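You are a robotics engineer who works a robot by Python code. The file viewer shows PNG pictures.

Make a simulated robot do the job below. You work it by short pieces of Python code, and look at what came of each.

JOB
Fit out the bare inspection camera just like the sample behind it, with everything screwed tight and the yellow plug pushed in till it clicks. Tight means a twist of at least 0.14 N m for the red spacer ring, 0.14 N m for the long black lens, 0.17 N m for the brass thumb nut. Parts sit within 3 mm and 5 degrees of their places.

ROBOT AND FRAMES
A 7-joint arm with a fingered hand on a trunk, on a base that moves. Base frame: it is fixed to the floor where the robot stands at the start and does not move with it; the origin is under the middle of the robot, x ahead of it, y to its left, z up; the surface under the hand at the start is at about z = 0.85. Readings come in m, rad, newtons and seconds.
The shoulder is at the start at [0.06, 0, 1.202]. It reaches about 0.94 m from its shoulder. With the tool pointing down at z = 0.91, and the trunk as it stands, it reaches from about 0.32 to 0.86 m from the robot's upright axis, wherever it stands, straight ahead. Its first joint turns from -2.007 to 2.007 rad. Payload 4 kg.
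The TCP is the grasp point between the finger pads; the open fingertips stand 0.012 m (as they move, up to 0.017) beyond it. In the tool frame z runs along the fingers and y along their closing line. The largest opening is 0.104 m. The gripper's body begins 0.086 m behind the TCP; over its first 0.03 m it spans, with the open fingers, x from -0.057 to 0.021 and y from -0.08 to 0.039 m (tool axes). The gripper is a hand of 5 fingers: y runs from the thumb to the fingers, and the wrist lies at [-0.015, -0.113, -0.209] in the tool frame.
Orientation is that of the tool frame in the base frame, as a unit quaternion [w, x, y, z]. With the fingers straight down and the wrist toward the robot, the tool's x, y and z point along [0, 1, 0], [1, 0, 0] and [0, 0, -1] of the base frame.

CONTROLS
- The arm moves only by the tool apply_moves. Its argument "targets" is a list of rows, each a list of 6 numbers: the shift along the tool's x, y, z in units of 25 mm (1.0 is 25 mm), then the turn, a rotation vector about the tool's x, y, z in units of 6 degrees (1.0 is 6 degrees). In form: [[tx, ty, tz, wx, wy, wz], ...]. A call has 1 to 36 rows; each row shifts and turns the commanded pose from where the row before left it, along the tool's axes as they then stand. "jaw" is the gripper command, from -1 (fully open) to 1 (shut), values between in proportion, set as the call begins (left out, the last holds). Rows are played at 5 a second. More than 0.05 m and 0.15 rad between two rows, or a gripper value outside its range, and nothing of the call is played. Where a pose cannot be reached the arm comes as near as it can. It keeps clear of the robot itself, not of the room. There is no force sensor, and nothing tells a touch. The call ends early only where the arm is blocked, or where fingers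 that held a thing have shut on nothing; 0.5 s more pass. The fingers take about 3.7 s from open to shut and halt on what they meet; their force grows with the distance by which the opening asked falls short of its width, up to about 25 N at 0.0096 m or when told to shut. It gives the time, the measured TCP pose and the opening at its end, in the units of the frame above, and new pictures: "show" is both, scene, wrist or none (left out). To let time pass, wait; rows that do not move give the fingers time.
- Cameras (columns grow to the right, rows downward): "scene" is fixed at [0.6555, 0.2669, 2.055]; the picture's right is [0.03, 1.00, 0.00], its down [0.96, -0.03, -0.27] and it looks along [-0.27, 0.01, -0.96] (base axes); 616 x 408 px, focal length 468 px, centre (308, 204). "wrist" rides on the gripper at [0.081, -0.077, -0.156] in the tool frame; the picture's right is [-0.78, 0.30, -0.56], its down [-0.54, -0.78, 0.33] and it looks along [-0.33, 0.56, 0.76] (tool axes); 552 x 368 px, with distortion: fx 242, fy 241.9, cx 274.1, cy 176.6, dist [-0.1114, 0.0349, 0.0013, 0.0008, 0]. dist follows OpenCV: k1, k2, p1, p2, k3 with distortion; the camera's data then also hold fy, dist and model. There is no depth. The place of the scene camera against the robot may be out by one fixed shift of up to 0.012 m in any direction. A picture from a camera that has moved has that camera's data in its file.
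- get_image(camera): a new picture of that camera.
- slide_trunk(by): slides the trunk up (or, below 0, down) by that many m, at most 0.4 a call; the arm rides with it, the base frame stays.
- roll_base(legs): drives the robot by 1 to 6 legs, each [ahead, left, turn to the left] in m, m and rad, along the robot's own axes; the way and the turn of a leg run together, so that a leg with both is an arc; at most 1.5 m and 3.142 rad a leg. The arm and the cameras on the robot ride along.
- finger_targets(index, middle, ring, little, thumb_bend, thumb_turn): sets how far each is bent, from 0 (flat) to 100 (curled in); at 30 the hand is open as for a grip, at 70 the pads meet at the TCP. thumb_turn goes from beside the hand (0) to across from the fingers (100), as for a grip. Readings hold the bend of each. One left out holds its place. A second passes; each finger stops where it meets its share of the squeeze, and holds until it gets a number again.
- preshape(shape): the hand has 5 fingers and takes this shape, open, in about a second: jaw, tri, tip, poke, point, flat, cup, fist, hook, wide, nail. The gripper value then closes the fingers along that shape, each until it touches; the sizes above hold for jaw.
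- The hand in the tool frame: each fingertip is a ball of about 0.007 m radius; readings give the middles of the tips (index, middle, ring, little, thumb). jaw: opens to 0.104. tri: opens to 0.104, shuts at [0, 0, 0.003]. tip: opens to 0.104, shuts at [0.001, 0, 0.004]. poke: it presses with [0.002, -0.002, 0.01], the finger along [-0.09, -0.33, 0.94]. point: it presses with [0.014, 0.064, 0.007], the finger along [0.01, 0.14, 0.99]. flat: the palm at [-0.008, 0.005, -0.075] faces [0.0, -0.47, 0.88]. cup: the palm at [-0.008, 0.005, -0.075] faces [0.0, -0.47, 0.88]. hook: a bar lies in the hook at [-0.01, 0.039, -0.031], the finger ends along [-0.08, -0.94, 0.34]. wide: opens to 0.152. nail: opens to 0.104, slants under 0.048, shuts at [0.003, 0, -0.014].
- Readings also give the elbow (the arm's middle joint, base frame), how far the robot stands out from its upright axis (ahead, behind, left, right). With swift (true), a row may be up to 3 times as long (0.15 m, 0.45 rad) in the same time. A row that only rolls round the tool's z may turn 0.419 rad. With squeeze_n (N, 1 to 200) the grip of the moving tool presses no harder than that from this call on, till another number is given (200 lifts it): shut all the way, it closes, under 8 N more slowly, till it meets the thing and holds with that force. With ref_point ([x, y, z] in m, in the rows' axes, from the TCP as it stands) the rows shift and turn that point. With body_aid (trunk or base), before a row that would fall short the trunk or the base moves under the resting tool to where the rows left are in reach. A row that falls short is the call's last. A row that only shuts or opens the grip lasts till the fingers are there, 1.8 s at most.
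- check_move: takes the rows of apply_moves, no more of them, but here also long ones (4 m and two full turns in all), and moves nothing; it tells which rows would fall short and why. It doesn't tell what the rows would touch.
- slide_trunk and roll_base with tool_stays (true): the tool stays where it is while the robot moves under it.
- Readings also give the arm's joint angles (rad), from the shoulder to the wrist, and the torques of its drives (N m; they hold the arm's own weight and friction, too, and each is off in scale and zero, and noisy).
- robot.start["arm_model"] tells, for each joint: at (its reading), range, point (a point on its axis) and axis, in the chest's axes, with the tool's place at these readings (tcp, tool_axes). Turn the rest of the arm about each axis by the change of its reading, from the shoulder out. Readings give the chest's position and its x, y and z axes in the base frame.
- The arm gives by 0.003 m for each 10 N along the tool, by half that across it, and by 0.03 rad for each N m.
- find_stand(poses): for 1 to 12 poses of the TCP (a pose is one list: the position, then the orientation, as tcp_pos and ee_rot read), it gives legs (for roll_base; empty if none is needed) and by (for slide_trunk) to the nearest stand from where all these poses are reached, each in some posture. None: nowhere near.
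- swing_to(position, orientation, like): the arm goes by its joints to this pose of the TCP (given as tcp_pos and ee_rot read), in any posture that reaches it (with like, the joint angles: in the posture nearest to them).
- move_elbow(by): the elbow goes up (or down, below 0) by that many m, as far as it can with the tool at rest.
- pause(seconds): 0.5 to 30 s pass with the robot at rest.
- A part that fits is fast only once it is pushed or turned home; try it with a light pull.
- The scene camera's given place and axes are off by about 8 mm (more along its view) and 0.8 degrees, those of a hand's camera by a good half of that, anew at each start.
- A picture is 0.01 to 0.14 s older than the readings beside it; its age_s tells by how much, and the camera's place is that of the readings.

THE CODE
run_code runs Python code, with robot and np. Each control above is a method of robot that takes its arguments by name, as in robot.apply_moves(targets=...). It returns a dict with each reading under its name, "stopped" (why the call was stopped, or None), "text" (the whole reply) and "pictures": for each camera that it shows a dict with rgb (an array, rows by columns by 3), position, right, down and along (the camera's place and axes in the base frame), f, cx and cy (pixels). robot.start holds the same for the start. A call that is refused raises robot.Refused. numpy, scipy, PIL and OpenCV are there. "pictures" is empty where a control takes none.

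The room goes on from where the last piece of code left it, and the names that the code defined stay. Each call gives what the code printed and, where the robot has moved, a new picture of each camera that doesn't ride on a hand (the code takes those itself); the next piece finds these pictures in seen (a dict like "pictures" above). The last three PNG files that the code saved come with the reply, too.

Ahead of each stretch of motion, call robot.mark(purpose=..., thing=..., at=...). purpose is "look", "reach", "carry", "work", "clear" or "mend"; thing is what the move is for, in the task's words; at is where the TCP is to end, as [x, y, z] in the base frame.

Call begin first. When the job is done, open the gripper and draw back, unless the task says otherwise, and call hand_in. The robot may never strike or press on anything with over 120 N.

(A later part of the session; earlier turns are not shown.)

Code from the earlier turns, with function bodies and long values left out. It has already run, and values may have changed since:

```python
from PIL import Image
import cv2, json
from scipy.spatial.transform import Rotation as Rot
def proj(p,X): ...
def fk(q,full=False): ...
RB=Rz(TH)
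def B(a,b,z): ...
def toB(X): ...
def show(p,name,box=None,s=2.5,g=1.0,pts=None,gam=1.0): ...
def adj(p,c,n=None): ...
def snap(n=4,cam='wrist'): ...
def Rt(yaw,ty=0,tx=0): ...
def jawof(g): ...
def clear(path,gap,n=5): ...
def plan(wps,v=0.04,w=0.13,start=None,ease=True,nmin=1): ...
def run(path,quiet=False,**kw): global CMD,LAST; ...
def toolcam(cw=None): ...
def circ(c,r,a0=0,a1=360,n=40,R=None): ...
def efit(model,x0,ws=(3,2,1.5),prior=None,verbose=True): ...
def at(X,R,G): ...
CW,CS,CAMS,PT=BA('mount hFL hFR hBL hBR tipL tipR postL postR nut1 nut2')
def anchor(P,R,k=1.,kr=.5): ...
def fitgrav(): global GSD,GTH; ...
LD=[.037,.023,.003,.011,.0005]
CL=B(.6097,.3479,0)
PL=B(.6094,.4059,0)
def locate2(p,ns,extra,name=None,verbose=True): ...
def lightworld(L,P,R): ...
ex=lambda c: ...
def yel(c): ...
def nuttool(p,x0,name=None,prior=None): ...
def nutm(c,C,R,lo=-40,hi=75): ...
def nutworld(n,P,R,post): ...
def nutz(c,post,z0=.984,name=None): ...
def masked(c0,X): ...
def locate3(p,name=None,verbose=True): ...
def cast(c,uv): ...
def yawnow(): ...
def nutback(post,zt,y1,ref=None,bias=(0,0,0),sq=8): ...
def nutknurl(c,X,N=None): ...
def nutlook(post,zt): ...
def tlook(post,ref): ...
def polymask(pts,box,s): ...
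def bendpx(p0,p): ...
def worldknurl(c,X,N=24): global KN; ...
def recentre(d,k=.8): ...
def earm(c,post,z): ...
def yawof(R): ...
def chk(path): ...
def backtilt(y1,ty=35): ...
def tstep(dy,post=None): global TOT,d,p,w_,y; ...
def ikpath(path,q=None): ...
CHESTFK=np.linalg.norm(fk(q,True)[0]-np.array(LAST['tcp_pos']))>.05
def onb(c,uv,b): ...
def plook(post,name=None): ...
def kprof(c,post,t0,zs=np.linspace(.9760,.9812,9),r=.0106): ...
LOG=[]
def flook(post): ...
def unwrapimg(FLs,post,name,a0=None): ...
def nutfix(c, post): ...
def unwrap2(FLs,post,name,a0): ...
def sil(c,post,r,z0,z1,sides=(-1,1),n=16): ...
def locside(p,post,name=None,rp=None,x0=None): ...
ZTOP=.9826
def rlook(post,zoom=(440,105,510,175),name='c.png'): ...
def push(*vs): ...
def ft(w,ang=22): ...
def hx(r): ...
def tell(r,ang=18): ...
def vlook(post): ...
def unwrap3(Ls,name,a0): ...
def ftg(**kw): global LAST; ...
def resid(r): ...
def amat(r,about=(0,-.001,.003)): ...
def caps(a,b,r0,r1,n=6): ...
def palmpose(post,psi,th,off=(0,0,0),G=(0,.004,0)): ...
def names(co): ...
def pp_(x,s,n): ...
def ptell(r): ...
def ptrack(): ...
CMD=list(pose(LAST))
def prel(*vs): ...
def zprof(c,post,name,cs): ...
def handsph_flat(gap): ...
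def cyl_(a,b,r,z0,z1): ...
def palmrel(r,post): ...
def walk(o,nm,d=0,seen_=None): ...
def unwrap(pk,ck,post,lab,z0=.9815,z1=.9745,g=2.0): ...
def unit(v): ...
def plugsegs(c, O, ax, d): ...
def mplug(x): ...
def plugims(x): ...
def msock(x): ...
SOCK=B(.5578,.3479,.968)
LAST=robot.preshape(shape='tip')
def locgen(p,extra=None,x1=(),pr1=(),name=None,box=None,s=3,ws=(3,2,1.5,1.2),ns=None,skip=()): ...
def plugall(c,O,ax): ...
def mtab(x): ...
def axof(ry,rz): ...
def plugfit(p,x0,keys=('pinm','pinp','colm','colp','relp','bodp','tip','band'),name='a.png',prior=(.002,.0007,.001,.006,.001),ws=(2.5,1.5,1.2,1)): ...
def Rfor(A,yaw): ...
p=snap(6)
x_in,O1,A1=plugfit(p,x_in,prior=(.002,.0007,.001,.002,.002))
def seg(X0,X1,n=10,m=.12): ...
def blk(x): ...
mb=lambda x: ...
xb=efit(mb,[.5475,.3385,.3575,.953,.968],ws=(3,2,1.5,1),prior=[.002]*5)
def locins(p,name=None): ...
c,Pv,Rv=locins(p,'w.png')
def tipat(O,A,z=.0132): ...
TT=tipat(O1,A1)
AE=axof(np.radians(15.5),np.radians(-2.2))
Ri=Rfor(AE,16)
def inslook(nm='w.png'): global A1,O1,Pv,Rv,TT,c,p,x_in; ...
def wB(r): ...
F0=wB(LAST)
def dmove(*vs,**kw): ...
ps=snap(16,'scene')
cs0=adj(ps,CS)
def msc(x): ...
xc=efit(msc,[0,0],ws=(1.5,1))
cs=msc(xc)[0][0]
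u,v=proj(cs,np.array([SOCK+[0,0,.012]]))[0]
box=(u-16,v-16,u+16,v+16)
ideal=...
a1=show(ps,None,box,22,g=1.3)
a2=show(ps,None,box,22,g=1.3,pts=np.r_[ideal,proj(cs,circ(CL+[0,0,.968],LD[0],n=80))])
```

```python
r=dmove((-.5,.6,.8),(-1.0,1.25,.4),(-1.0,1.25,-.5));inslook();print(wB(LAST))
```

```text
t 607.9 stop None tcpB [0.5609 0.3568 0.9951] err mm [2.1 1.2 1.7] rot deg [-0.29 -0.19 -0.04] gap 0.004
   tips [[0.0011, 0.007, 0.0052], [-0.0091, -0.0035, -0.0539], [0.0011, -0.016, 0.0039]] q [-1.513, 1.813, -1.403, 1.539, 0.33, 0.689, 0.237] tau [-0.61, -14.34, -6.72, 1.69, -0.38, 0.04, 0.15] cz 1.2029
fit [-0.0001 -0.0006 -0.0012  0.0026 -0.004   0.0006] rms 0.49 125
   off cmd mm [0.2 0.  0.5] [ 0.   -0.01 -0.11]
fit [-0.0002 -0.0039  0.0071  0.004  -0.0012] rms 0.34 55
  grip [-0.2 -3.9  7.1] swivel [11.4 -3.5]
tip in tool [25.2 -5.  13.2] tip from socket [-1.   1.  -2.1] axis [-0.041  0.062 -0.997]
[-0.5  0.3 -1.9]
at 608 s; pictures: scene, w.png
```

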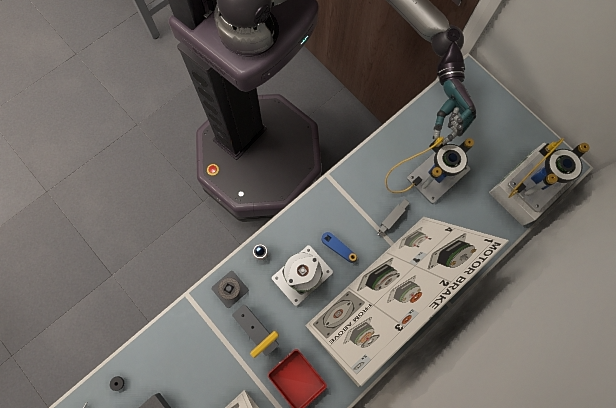

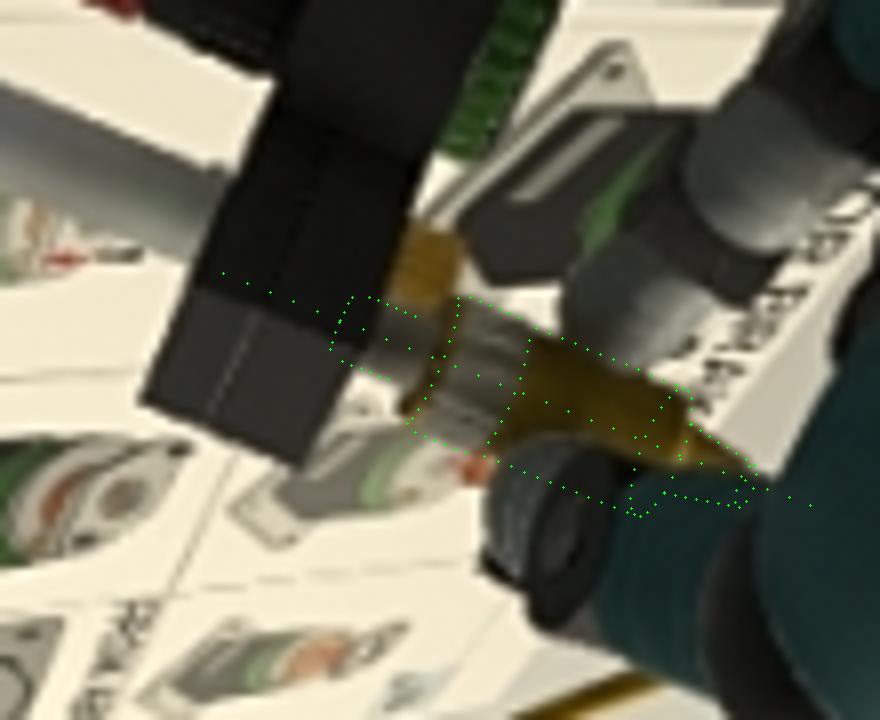

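```python
r=dmove((.5,-.9,0),(1.0,-1.8,-.6),(1.0,-1.8,-2),(1.0,-1.8,-3.2));inslook();print(wB(LAST))
```

```text
t 609.0 stop None tcpB [0.5621 0.3533 0.9919] err mm [ 2.4 -0.5  1.7] rot deg [-0.34 -0.11 -0.11] gap 0.0038
   tips [[0.0011, 0.007, 0.0052], [-0.0089, -0.0025, -0.0557], [0.0, -0.0156, 0.0034]] q [-1.508, 1.817, -1.401, 1.538, 0.33, 0.686, 0.241] tau [-0.73, -13.53, -5.06, 1.0, 0.13, 0.09, 0.31] cz 1.203
fit [ 0.0006 -0.0005 -0.0023  0.001  -0.0009 -0.0002] rms 0.53 126
   off cmd mm [0.3 0.5 1.9] [-0.22 -0.13 -0.11]
fit [-0.0001 -0.0039  0.0071  0.0041 -0.0013] rms 0.36 37
  grip [-0.1 -3.9  7.1] swivel [11.8 -3.7]
tip in tool [25.3 -5.3 13.2] tip from socket [-0.1 -0.5 -4. ] axis [-0.04   0.051 -0.998]
[-1.   0.4 -5.2]
at 609 s; pictures: scene, w.png
```

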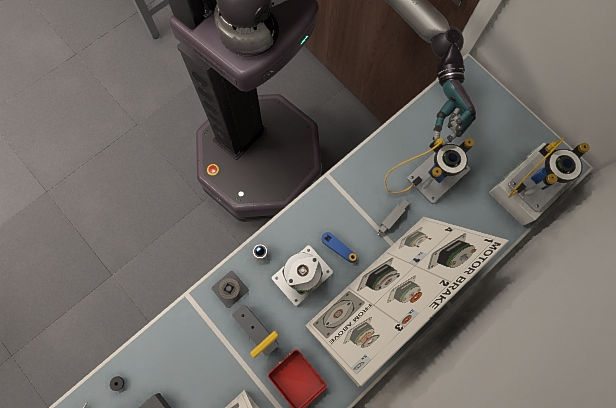

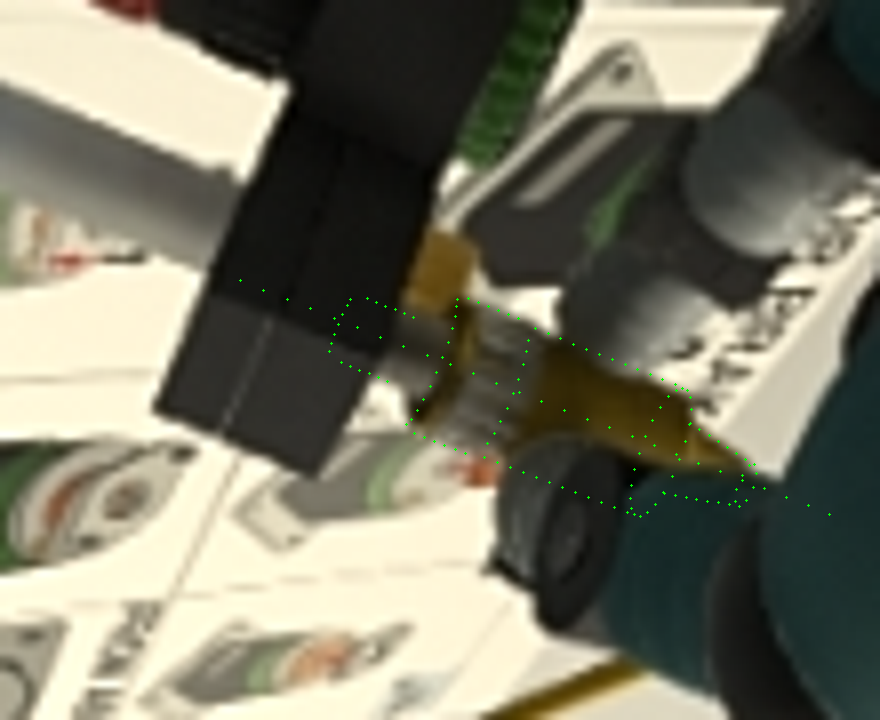

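```python
def rect(pk,ck,lab='',g=2.2,z0=-8,z1=42,s=14):
    e1=unit((ck['position']-SOCK)*[1,1,0]);e2=np.cross([0,0,1],e1)
    W,Z=np.meshgrid(np.arange(-12,12,1/s),np.arange(z1,z0,-1/s));X=SOCK+W.reshape(-1,1)*e2/1000+Z.reshape(-1,1)*np.array([0,0,.001])
    uv=proj(ck,X).astype(np.float32).reshape(*W.shape,2)
    im=np.clip(cv2.remap(np.asarray(pk['rgb'],np.float32),uv[...,0],uv[...,1],cv2.INTER_CUBIC)*g,0,255).astype(np.uint8).copy()
    for z in range(0,z1,2):
        for w_ in(-7,0,7) if z%10==0 else (0,): cv2.circle(im,(int((12+w_)*s),int((z1-z)*s)),1,(0,255,0),-1)
    cv2.putText(im,lab,(2,14),0,.5,(255,0,0));return im
pics={}
for pk in LOG[-14:]:
    if pk['rgb'].shape[1]==552 and pk['r']['clock']>605: pics[pk['r']['clock']]=pk
ims=[rect(pk,locins(pk)[0],str(t_)) for t_,pk in pics.items()]
Image.fromarray(np.hstack(ims)).save('a.png')
ps2_=snap(16,'scene')
Image.fromarray(np.hstack([show(ps,None,box,22,g=1.3),show(ps2_,None,box,22,g=1.3)])).save('s.png')
```

```text
fit [-0.0007 -0.0004 -0.0003  0.0003 -0.001   0.0004] rms 0.46 120
   off cmd mm [0.2 0.4 9.2] [-0.06 -0.1  -0.15]
fit [-0.0006 -0.0004 -0.0014  0.0001 -0.0039  0.0008] rms 0.49 122
   off cmd mm [-0.1  0.7  4.3] [-0.08 -0.1  -0.11]
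fit [-0.0001 -0.0006 -0.0012  0.0026 -0.004   0.0006] rms 0.49 125
   off cmd mm [-0.8  1.8  3.7] [ 0.   -0.01 -0.11]
fit [ 0.0006 -0.0005 -0.0023  0.001  -0.0009 -0.0002] rms 0.53 126
   off cmd mm [0.3 0.5 1.9] [-0.22 -0.13 -0.11]
at 609 s; pictures: a.png, s.png
```

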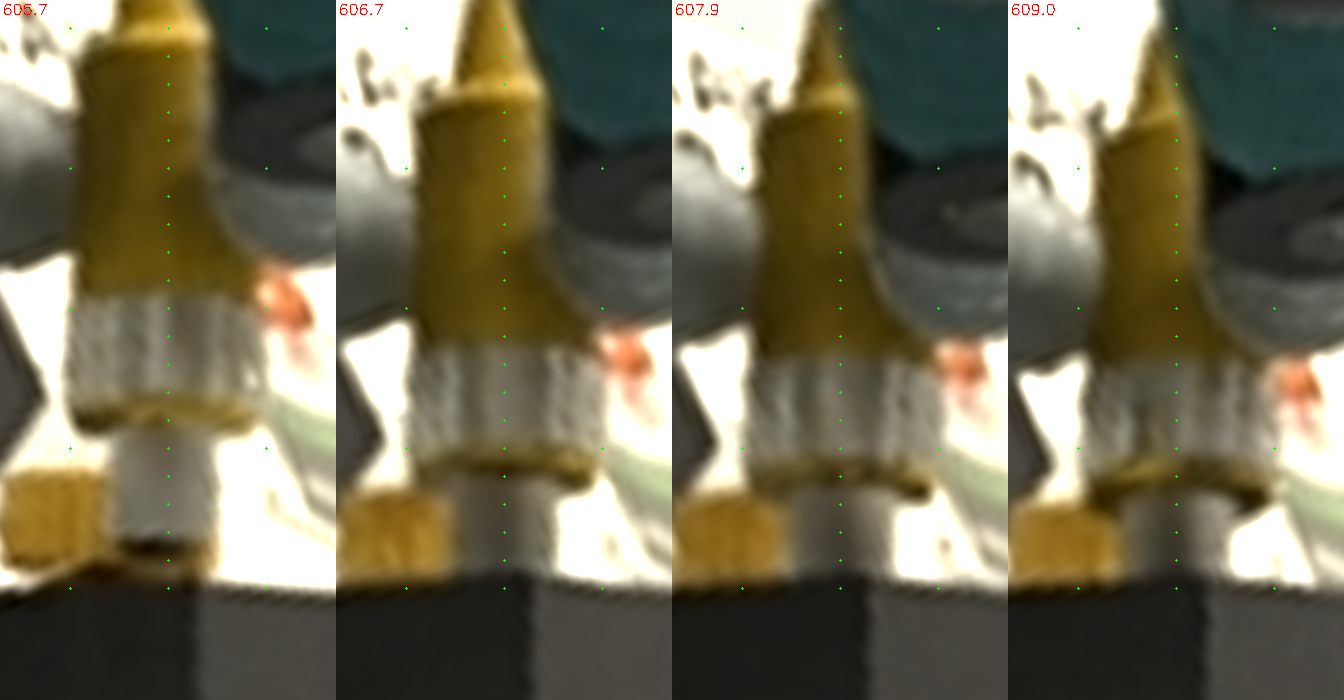

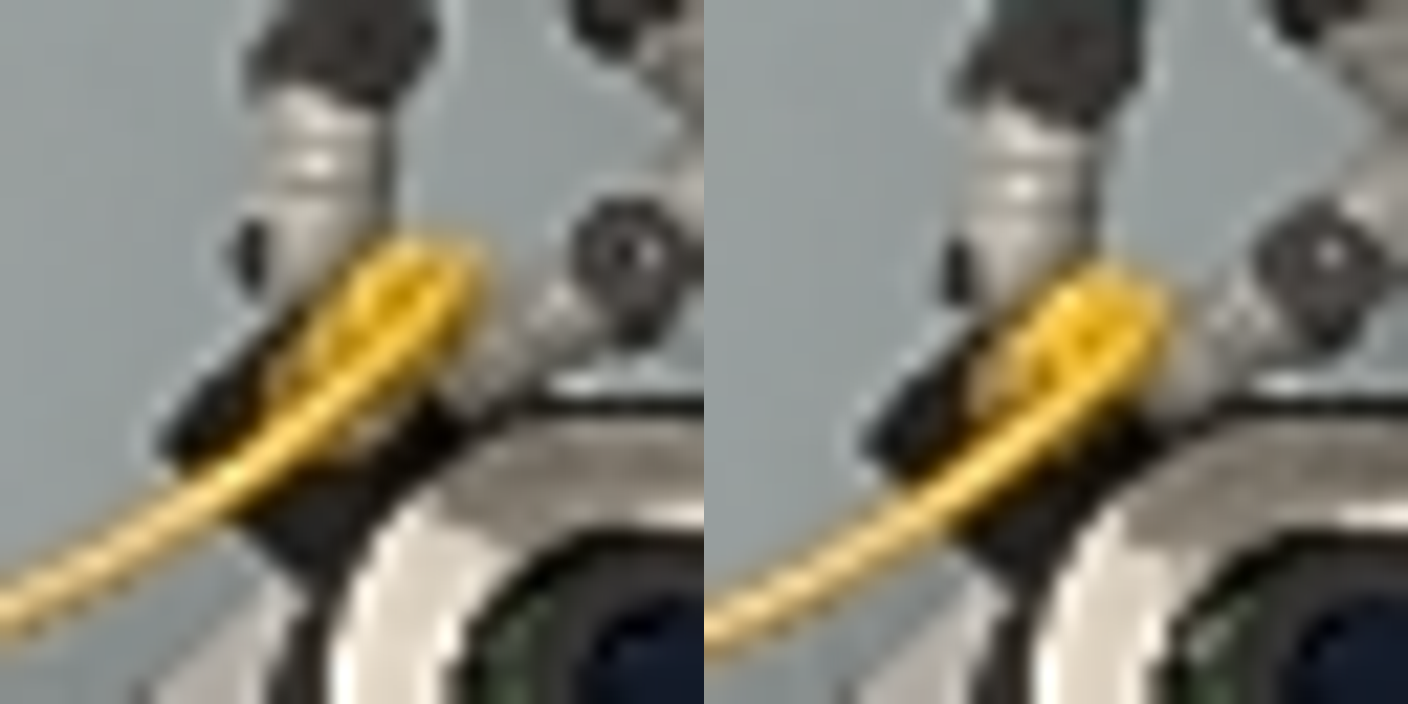

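```python
p=snap(16);c,Pv,Rv=locins(p)
E1=unit((c['position']-SOCK)*[1,1,0]);E2=np.cross([0,0,1],E1)
def torect(ck,X,z1,s):
    o=ck['position'];d=X-o;t=((SOCK-o)@E1)/(d@E1);Y=o+d*t[:,None]-SOCK;return np.c_[(12+Y@E2*1000)*s,(z1-Y[:,2]*1000)*s]
def plugrings(phi,h,psi=0):
    up=unit(np.array([0,0,1.])-np.tan(np.radians(phi))*E1+np.tan(np.radians(psi))*E2);O=SOCK-[0,0,.002]+(h+2)/1000*up;f2=unit(np.cross(up,E1));f1=np.cross(f2,up)
    ar=lambda r,t,a0,a1,n:O+t*up+r*(np.outer(np.cos(np.radians(np.linspace(a0,a1,n))),f1)+np.outer(np.sin(np.radians(np.linspace(a0,a1,n))),f2))
    return np.vstack([ar(.0066,0,0,360,40),ar(.0071,.0012,-90,90,20),ar(.007,.0081,-90,90,20),ar(.0069,.0256,-90,20,14)]),O,up
ims=[]
for ph in(0,5,10,15):
    im=rect(p,c,str(ph),z0=-2,z1=38,s=16)
    for u,v in torect(c,plugrings(ph,6.5)[0],38,16): cv2.circle(im,(int(u),int(v)),1,(255,0,0),-1)
    ims.append(im)
Image.fromarray(np.hstack(ims)).save('a.png')
ims=[]
for ph in(0,5,10):
    _,O_,up=plugrings(ph,6.5);ims.append(show(ps2_,None,box,15,g=1.3,pts=proj(cs,np.vstack([plugall(cs,O_,-up)[k] for k in('rear','end','bodm','bodp')]))))
Image.fromarray(np.hstack(ims)).save('s.png')
f_=np.array(LAST['fingertips']);print(toB(E1),(toB(Pv+f_[[0,4]]@Rv.T-SOCK)*1000).round(1),toB(Rv[:,2]),toB(Rv[:,1]))
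```

```text
fit [ 0.0007 -0.0005 -0.0023  0.0008 -0.0014 -0.0004] rms 0.53 125
   off cmd mm [0.3 0.5 1.9] [-0.21 -0.11 -0.14]
[-0.6113  0.7914  0.    ] [[ 10.4   3.8  22. ]
 [-11.8  -1.   22.6]] [ 0.2738 -0.9251 -0.2631] [0.9611 0.2733 0.0393]
at 609 s; pictures: a.png, s.png
```

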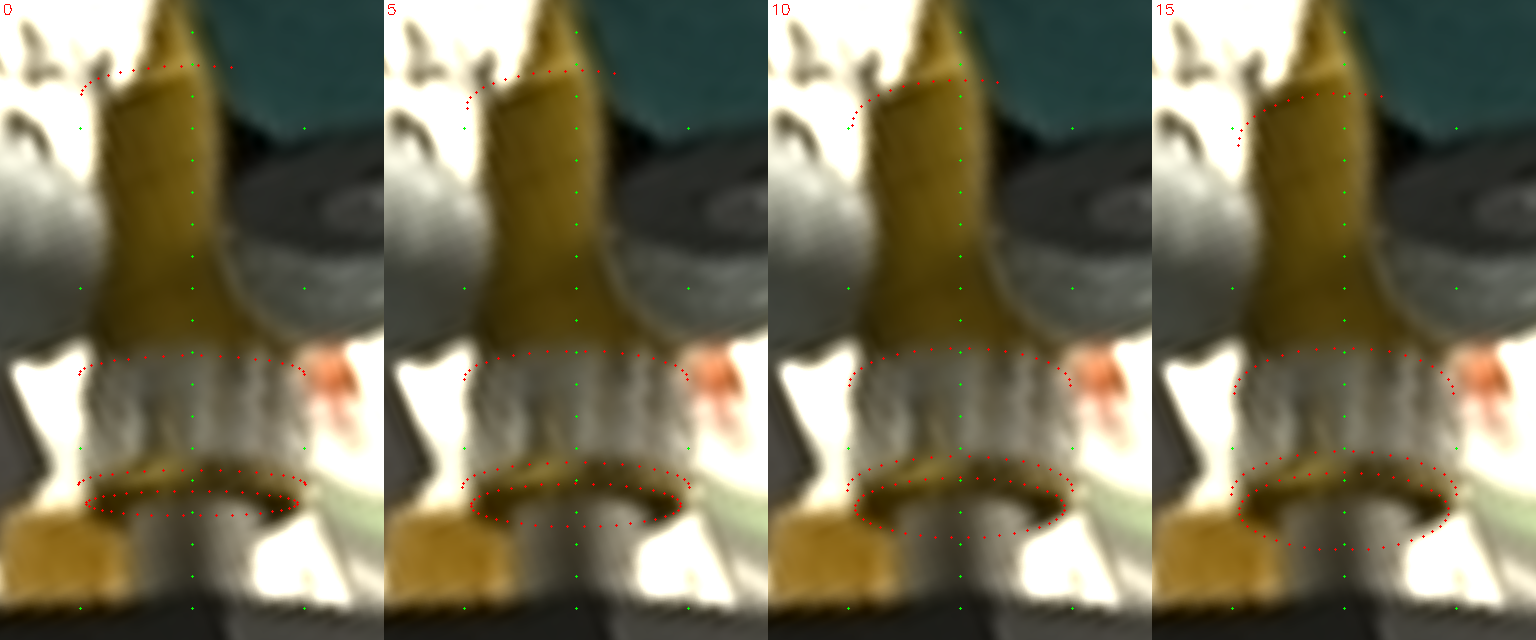

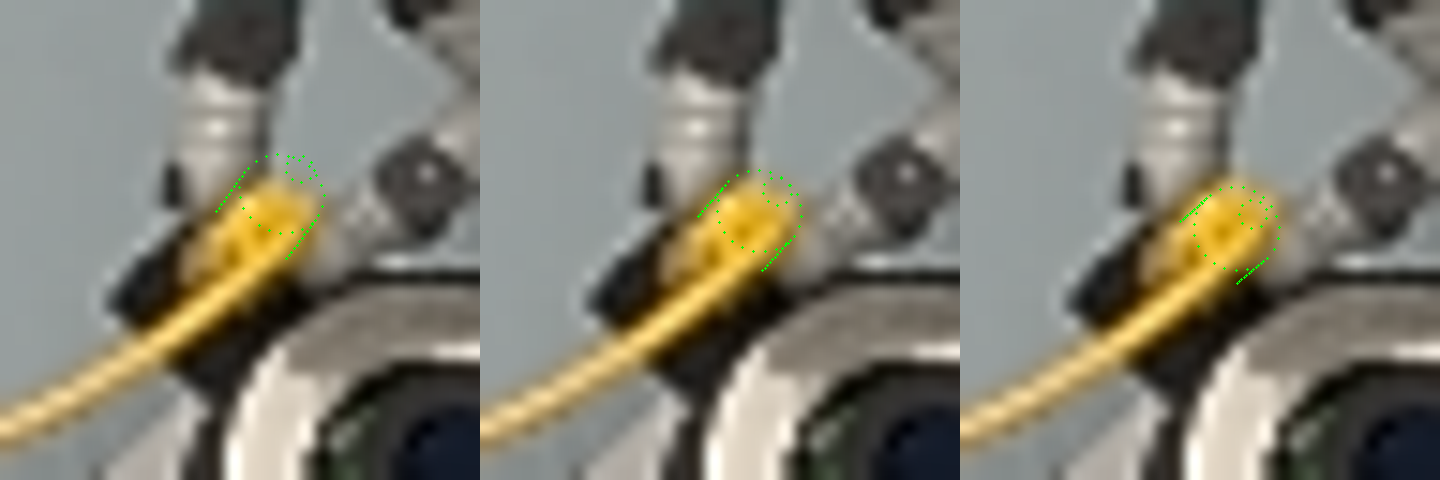

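```python
def pivot(ang,axis,dz=0,C=SOCK-[0,0,.002],base=None):
    b0=base or CMD;Rq=Rot.from_rotvec(np.radians(ang)*unit(axis)).as_matrix();return (C+Rq@(b0[0]-C)+[0,0,dz/1000],Rq@b0[1])
axs_=np.cross([0,0,1],E1)
path=[pivot(1.5,axs_,1.0),pivot(4,axs_,1.3),pivot(6,axs_,1.2),pivot(7.5,axs_,.8)]
clear(path,.011,2);clear([pivot(7.5,axs_,-5)],.011,3)
r=run(path);print(wB(LAST))
def look2():
    global p,c,Pv,Rv,E1,E2,ps2_
    p=snap(12);c,Pv,Rv=locins(p);E1=unit((c['position']-SOCK)*[1,1,0]);E2=np.cross([0,0,1],E1);f_=np.array(LAST['fingertips'])
    print('tips from socket',(toB(Pv+f_[[0,4]]@Rv.T-SOCK)*1000).round(1).tolist(),'camz',c['position'][2].round(4))
    ps2_=snap(12,'scene');_,O_,up=plugrings(0,4)
    a_=rect(p,c,str(LAST['clock']),z0=-2,z1=38,s=16);b_=show(ps2_,None,box,20,g=1.3,pts=proj(cs,np.vstack([plugall(cs,O_,-up)[k] for k in('rear','end','bodm','bodp')])))
    Image.fromarray(np.hstack([a_,b_[:640]])).save('a.png');show(p,'w.png',(175,120,345,280),5,g=1.5)
look2()
```

```text
clear nutL (0.0103, 3, [0.006, 0.036, -0.03])
  clear sock (0.0137, 3, [0.0, -0.012, 0.004])
  clear sock (0.0079, 0, [0.0, -0.012, 0.004])
  clear nutL (0.0082, 0, [0.006, 0.036, -0.03])
  clear light (0.0095, 0, [0.002, 0.022, -0.007])
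t 610.7 stop None tcpB [0.559 0.358 0.992] err mm [1.1 1.7 1.6] rot deg [-0.06  0.06 -0.34] gap 0.0046
   tips [[0.0006, 0.0074, 0.0036], [-0.0093, -0.0023, -0.0572], [0.0, -0.0156, 0.0034]] q [-1.497, 1.794, -1.299, 1.487, -0.003, 0.745, 0.504] tau [-0.6, -13.93, -6.07, 1.31, -0.08, 0.15, 0.3] cz 1.2033
[ 0.   0.1 -3.6]
fit [-0.0003 -0.0013 -0.0005 -0.0007 -0.0007  0.006 ] rms 0.57 112
   off cmd mm [ 0.1 -0.2  1.4] [ 0.19 -0.2  -0.5 ]
tips from socket [[8.3, 7.0, 23.3], [-13.8, 0.8, 21.9]] camz 0.9274
at 611 s; pictures: scene, a.png, w.png
```

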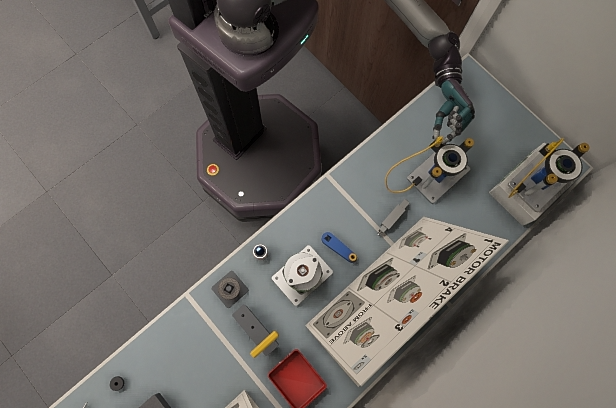

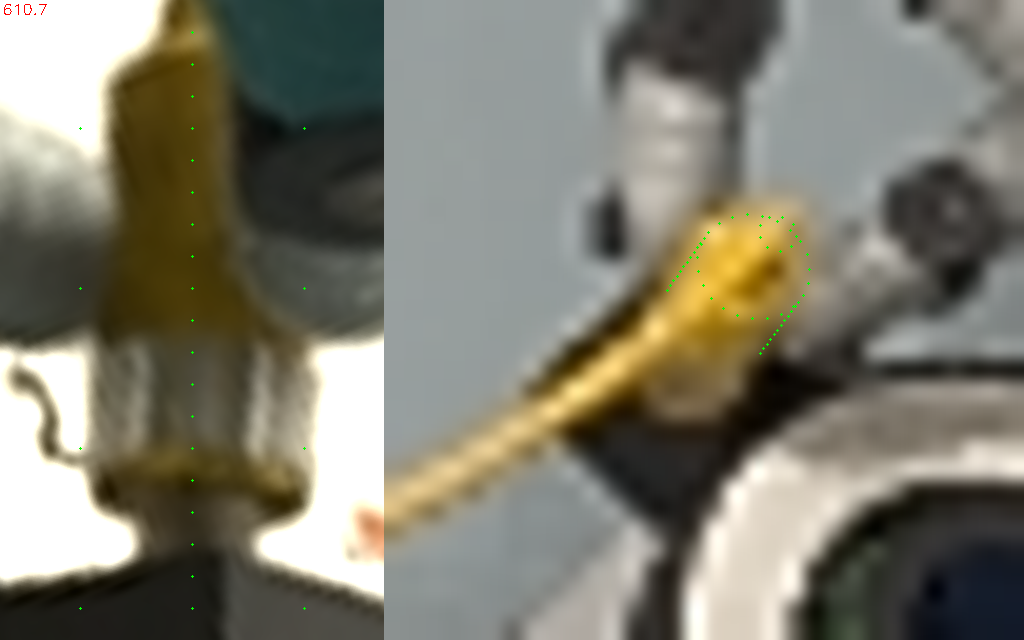

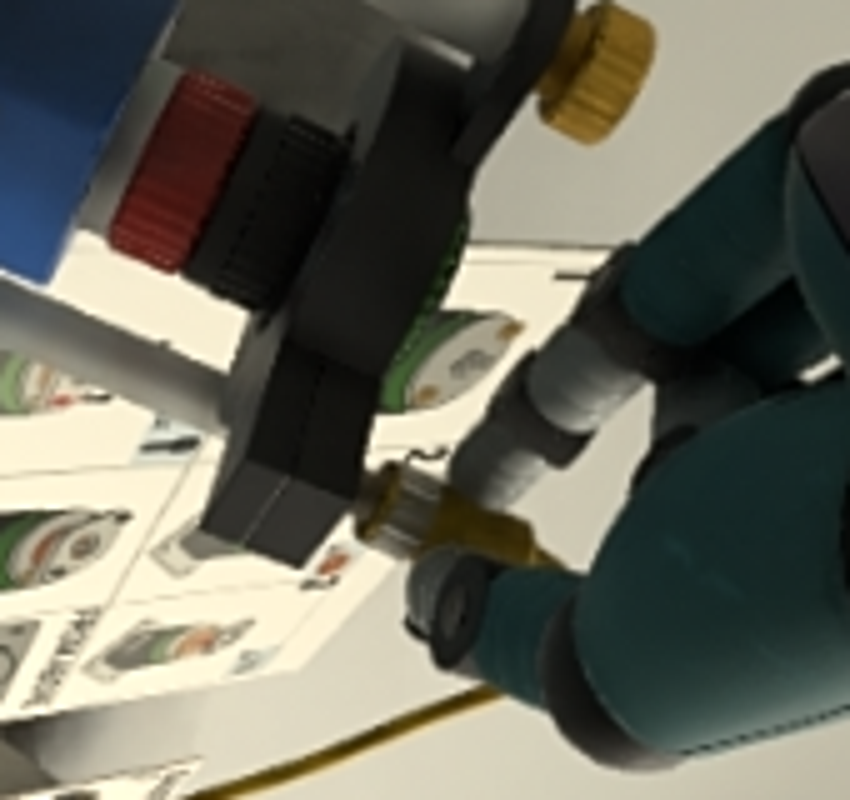

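```python
r=dmove((0,0,0),(0,0,0),(.1,0,-.3),(.2,.1,-.8),(.3,.2,-1.6),(.3,.2,-2.5),jaw=1,squeeze_n=12);print(wB(LAST));look2()
```

```text
t 612.5 stop None tcpB [0.5592 0.3576 0.99  ] err mm [1.  1.  2.1] rot deg [-0.23 -0.17 -0.1 ] gap 0.0046
   tips [[0.0009, 0.0055, 0.0041], [-0.0089, -0.004, -0.0532], [0.0011, -0.0141, 0.0026]] q [-1.497, 1.803, -1.299, 1.484, -0.003, 0.745, 0.511] tau [0.19, -13.87, -5.68, 2.22, -0.12, 0.28, 0.25] cz 1.2032
[ 0.6 -1.5 -3.9]
fit [-0.0008  0.0001 -0.0005  0.0003  0.0007 -0.    ] rms 0.49 120
   off cmd mm [-0.2  0.8  1. ] [-0.35 -0.21 -0.15]
tips from socket [[6.6, 7.2, 19.9], [-12.6, 3.2, 18.2]] camz 0.9231
at 613 s; pictures: scene, a.png, w.png
```

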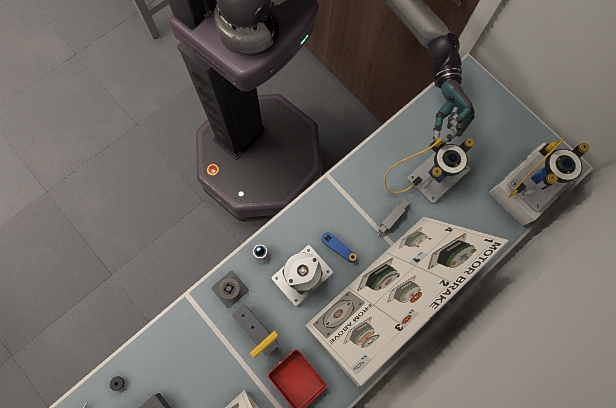

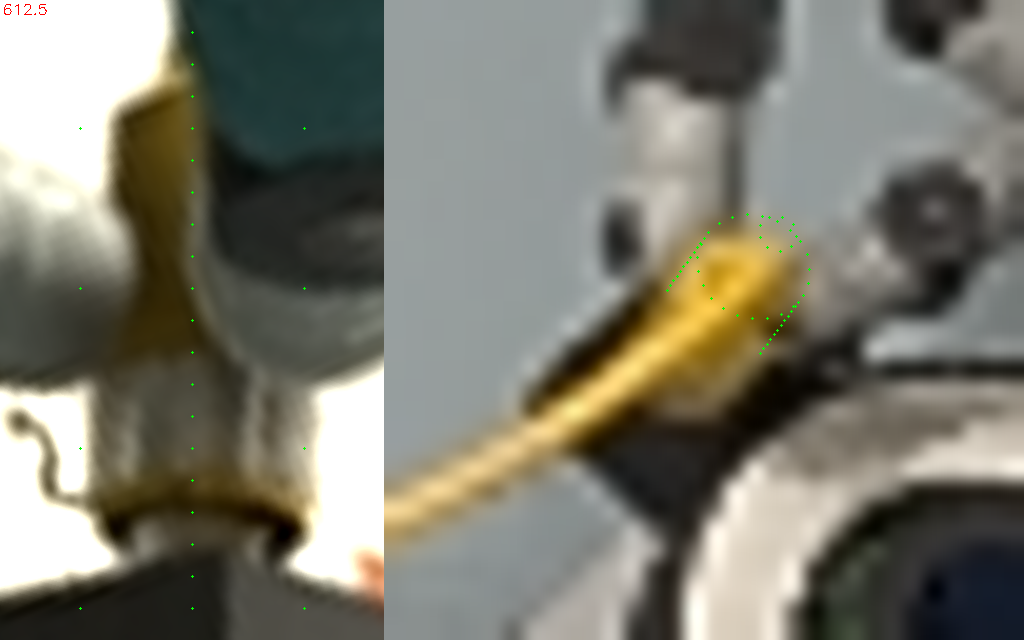

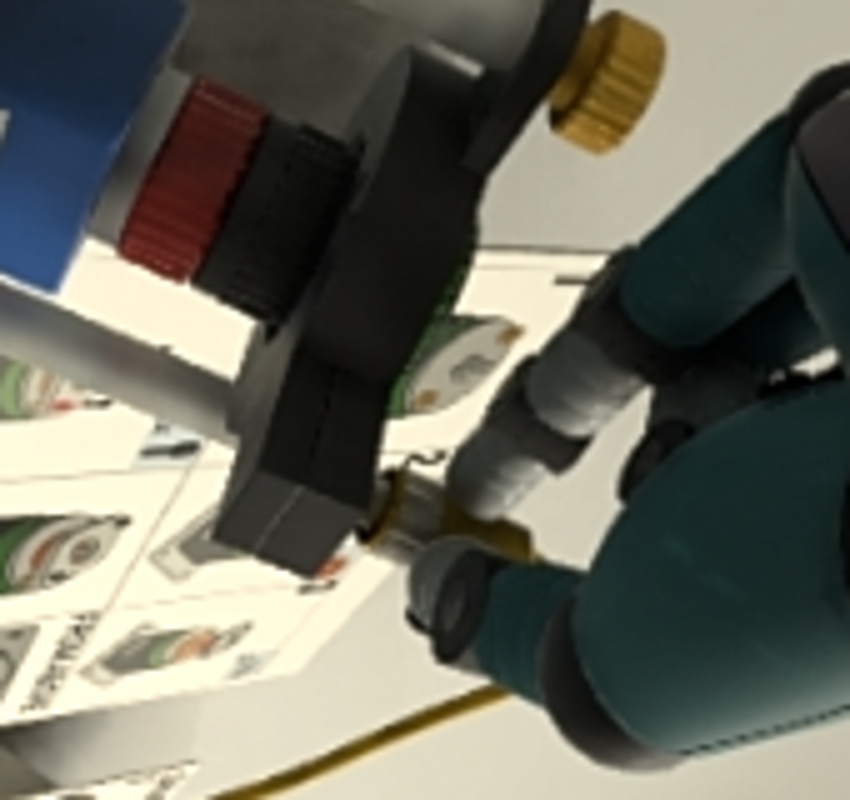

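```python
R2=Rt(16,67);G2=np.array([0,-.0012,.0028])
tg=at(SOCK+[0,0,.0245],R2,G2)
robot.mark(purpose='reach',thing='yellow plug',at=[float(x) for x in tg[0]])
up1=(CMD[0]+[0,0,.0015],CMD[1])
path=[up1,up1,up1]+plan([tg],start=up1,v=.003,w=.06)
clear(path,.026,3);clear([at(SOCK+[0,0,.017],R2,G2)],.014,3)
r=run(path,jaw=jawof(.027));F1=wB(LAST);print(F1);look2()
```

```text
clear nutL (0.0067, 2, [0.006, 0.039, -0.03])
  clear sock (0.0129, 0, [0.0, -0.02, 0.004])
  clear lens (0.0143, 4, [0.001, 0.024, -0.0])
  clear light (0.0095, 0, [0.0, 0.014, 0.004])
  clear sock (0.0095, 0, [0.0, 0.014, 0.004])
  clear nutL (0.0118, 0, [0.006, 0.036, -0.03])
t 614.8 stop None tcpB [0.5583 0.3523 0.9929] err mm [ 0.1  1.6 -0.7] rot deg [-0.33 -0.16 -0.18] gap 0.0269
   tips [[0.0003, 0.0208, 0.0039], [-0.0081, -0.0044, -0.0474], [0.0001, -0.022, 0.0034]] q [-1.456, 1.562, -1.227, 1.595, 0.052, 0.583, 0.401] tau [-0.04, -15.29, -7.41, 0.47, -0.55, 0.15, 0.03] cz 1.2032
[ 0.3 -0.6 -0.6]
fit [-0.0015 -0.     -0.0004  0.0018 -0.0017 -0.0028] rms 0.53 132
   off cmd mm [-0.3  1.3 -1.1] [-0.24  0.05 -0.33]
tips from socket [[21.1, 6.3, 22.6], [-20.2, -4.9, 23.1]] camz 0.9784
at 615 s; pictures: scene, a.png, w.png
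```

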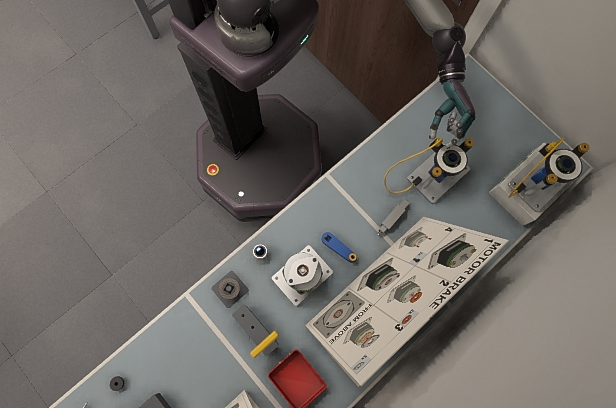

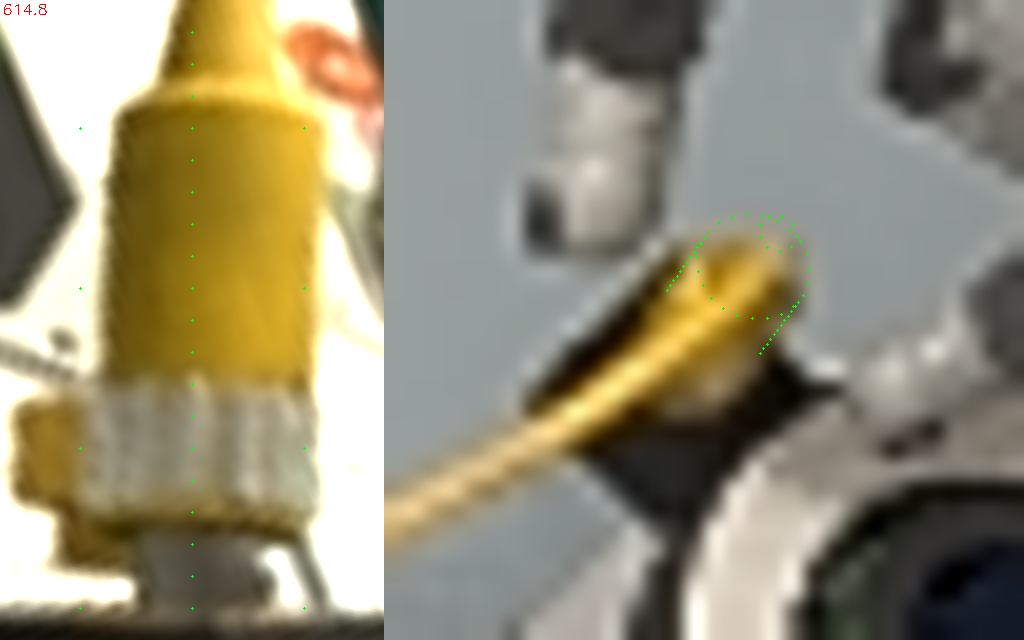

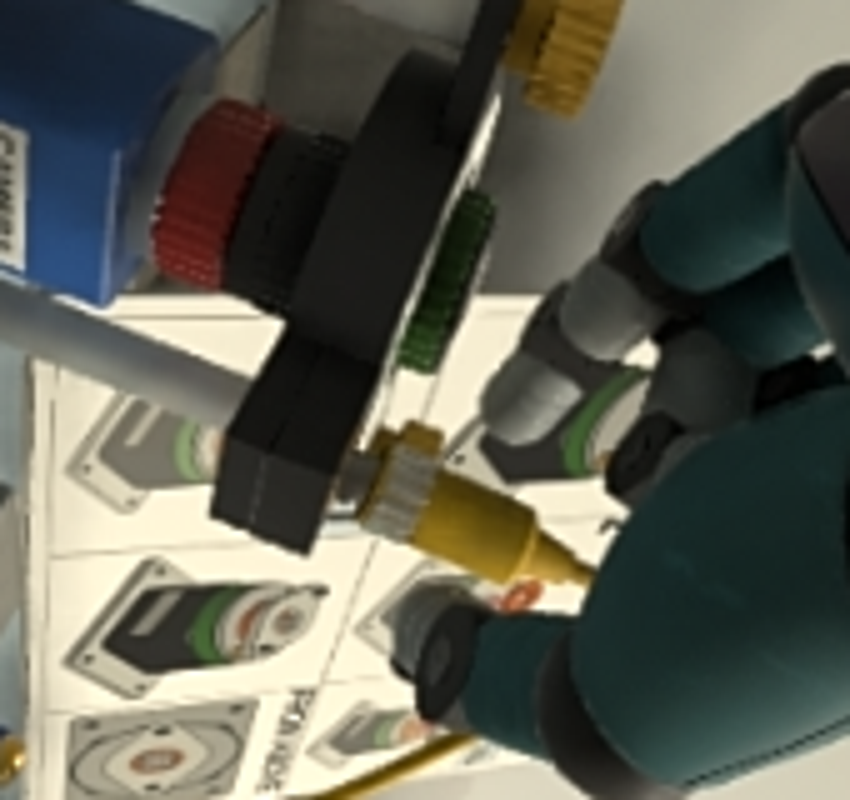

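```python
r=dmove((-.1,-1.8,1.2),*[(-.1,-3.0,1.8)]*6,jaw=1,squeeze_n=20);print(wB(LAST));look2()
```

```text
t 616.8 stop None tcpB [0.5606 0.3483 0.9933] err mm [ 2.4  0.6 -2.1] rot deg [-0.02  0.01 -0.45] gap 0.0081
   tips [[0.0022, 0.0097, 0.0047], [-0.0077, -0.0041, -0.0569], [-0.0003, -0.0122, 0.0033]] q [-1.452, 1.557, -1.227, 1.604, 0.051, 0.572, 0.4] tau [-0.32, -14.78, -8.52, -0.07, -0.78, 0.2, 0.08] cz 1.2032
[0.4 0.  1.4]
fit [-0.0006  0.0002 -0.0021  0.0016 -0.0015 -0.0005] rms 0.54 128
   off cmd mm [ 0.6  0.5 -1.1] [-0.15  0.03 -0.35]
tips from socket [[11.2, -0.4, 22.4], [-10.0, -6.0, 25.3]] camz 0.9804
at 617 s; pictures: scene, a.png, w.png
```

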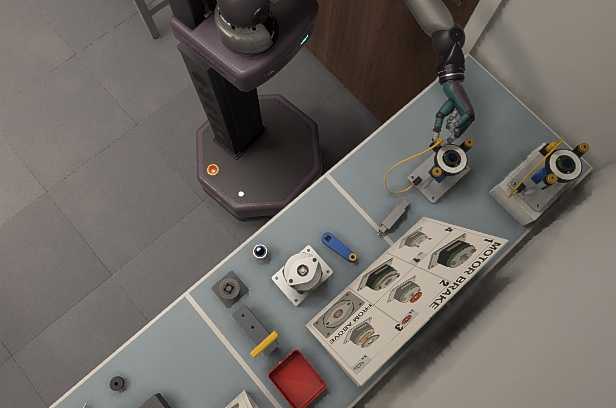

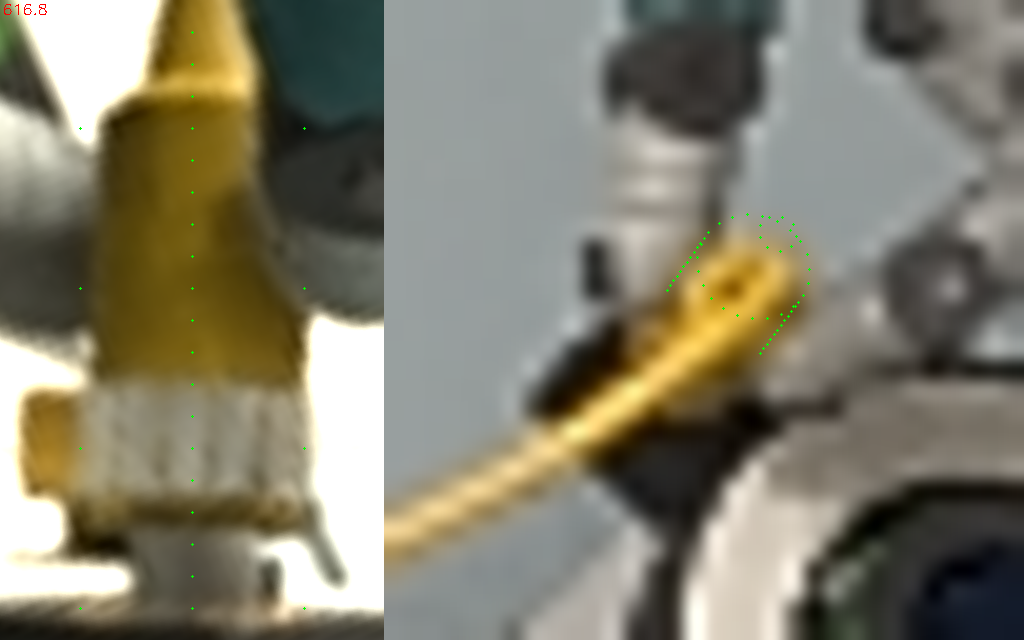

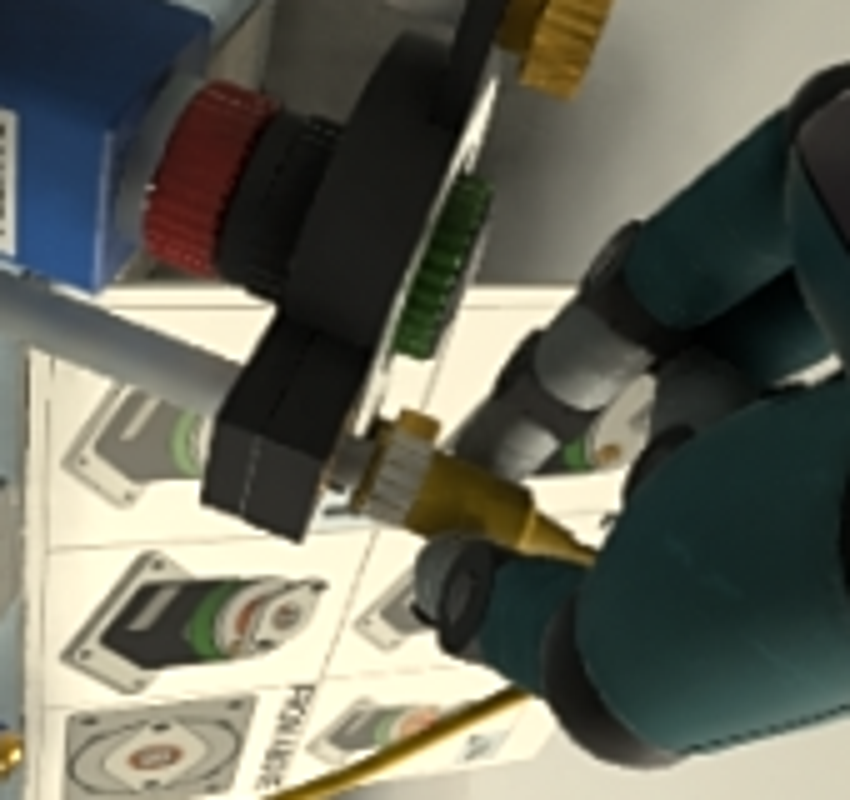

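```python
robot.mark(purpose='work',thing='yellow plug',at=[float(x) for x in CMD[0]+B(-.0007,.0023,-.008)])
r=dmove((-.4,1.2,-1.2),(-.7,2.1,-3),(-.7,2.3,-5),(-.7,2.3,-7.5),(-.7,2.3,-10));print(wB(LAST));look2()
```

```text
t 618.3 stop None tcpB [0.5612 0.352  0.9902] err mm [3.7 2.  4.8] rot deg [-0.34 -0.55 -0.28] gap 0.0079
   tips [[0.0007, 0.0112, 0.0033], [-0.0087, -0.0012, -0.0595], [-0.0035, -0.011, 0.0026]] q [-1.454, 1.574, -1.227, 1.592, 0.051, 0.581, 0.414] tau [-1.91, -12.46, 0.04, -0.24, 1.59, 0.17, 0.52] cz 1.2045
[ -4.9   0.6 -13.7]
fit [ 0.     -0.0004 -0.0005  0.0025 -0.0011 -0.0006] rms 0.53 130
   off cmd mm [1.5 0.3 5.1] [-0.4  -0.41 -0.24]
tips from socket [[12.7, 2.8, 20.6], [-8.5, -4.2, 24.7]] camz 0.975
at 618 s; pictures: scene, a.png, w.png
```

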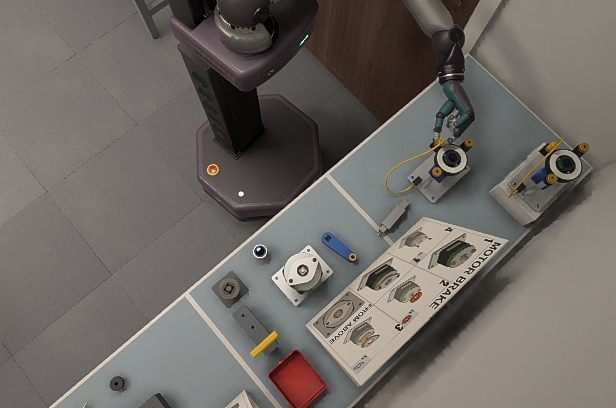

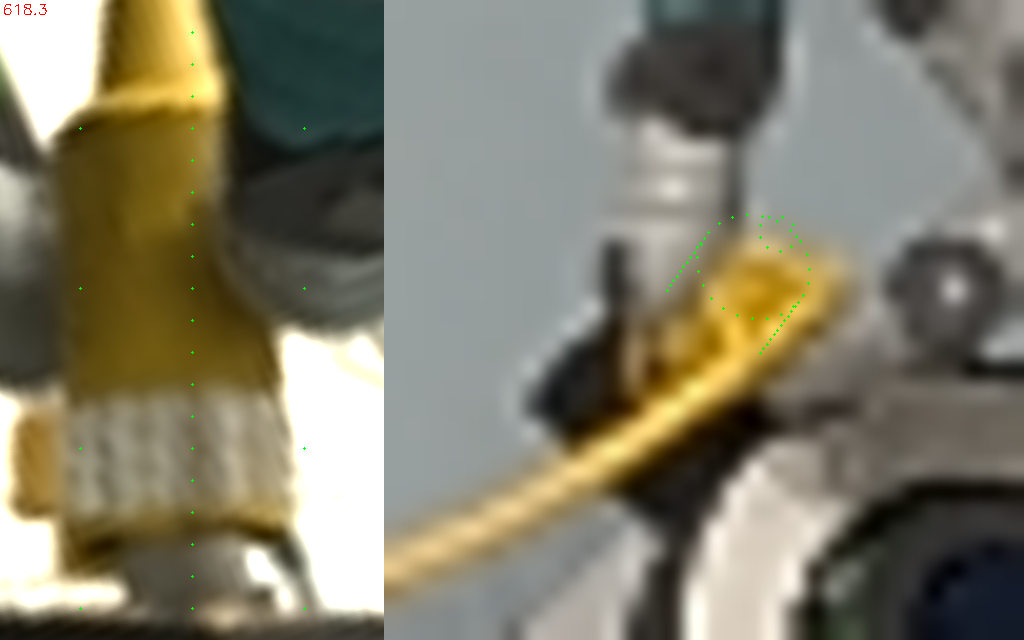

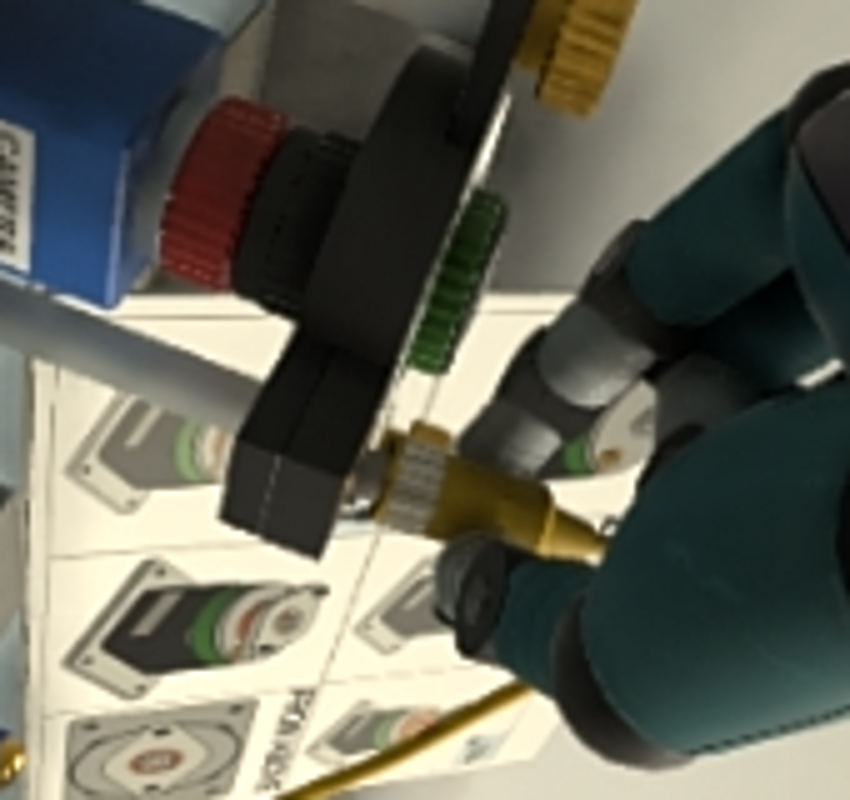

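```python
axs_=np.cross([0,0,1],B(-.98,.2,0));Cp=SOCK-[0,0,.002]
path=[pivot(2,axs_,.5,Cp),pivot(4.5,axs_,.5,Cp),pivot(7,axs_,0,Cp)];path.append((path[-1][0]+B(-.0005,0,-.0008),path[-1][1]))
clear(path,.012,3)
r=run(path);print(wB(LAST));look2()
```

```text
clear sock (0.0069, 3, [0.0, -0.013, 0.004])
  clear light (0.0095, 3, [0.0, 0.013, 0.004])
  clear nutL (0.0139, 0, [0.006, 0.036, -0.03])
t 619.3 stop None tcpB [0.5556 0.3505 0.9897] err mm [1.  0.  5.3] rot deg [-0.51 -0.27 -0.31] gap 0.0079
   tips [[0.0007, 0.0112, 0.0033], [-0.0087, -0.0012, -0.0595], [-0.0015, -0.0123, 0.002]] q [-1.51, 1.693, -1.272, 1.595, 0.059, 0.606, 0.527] tau [-1.41, -13.23, -3.22, 0.48, 0.85, 0.11, 0.39] cz 1.2043
[-2.9  0.5 -8.5]
fit [ 0.0002 -0.0004 -0.0007 -0.0002 -0.0033 -0.0003] rms 0.49 122
   off cmd mm [ 0.4 -0.3  4.3] [-0.23 -0.18 -0.22]
tips from socket [[9.0, 2.7, 20.1], [-13.9, -3.4, 20.0]] camz 0.9557
at 619 s; pictures: scene, a.png, w.png
```

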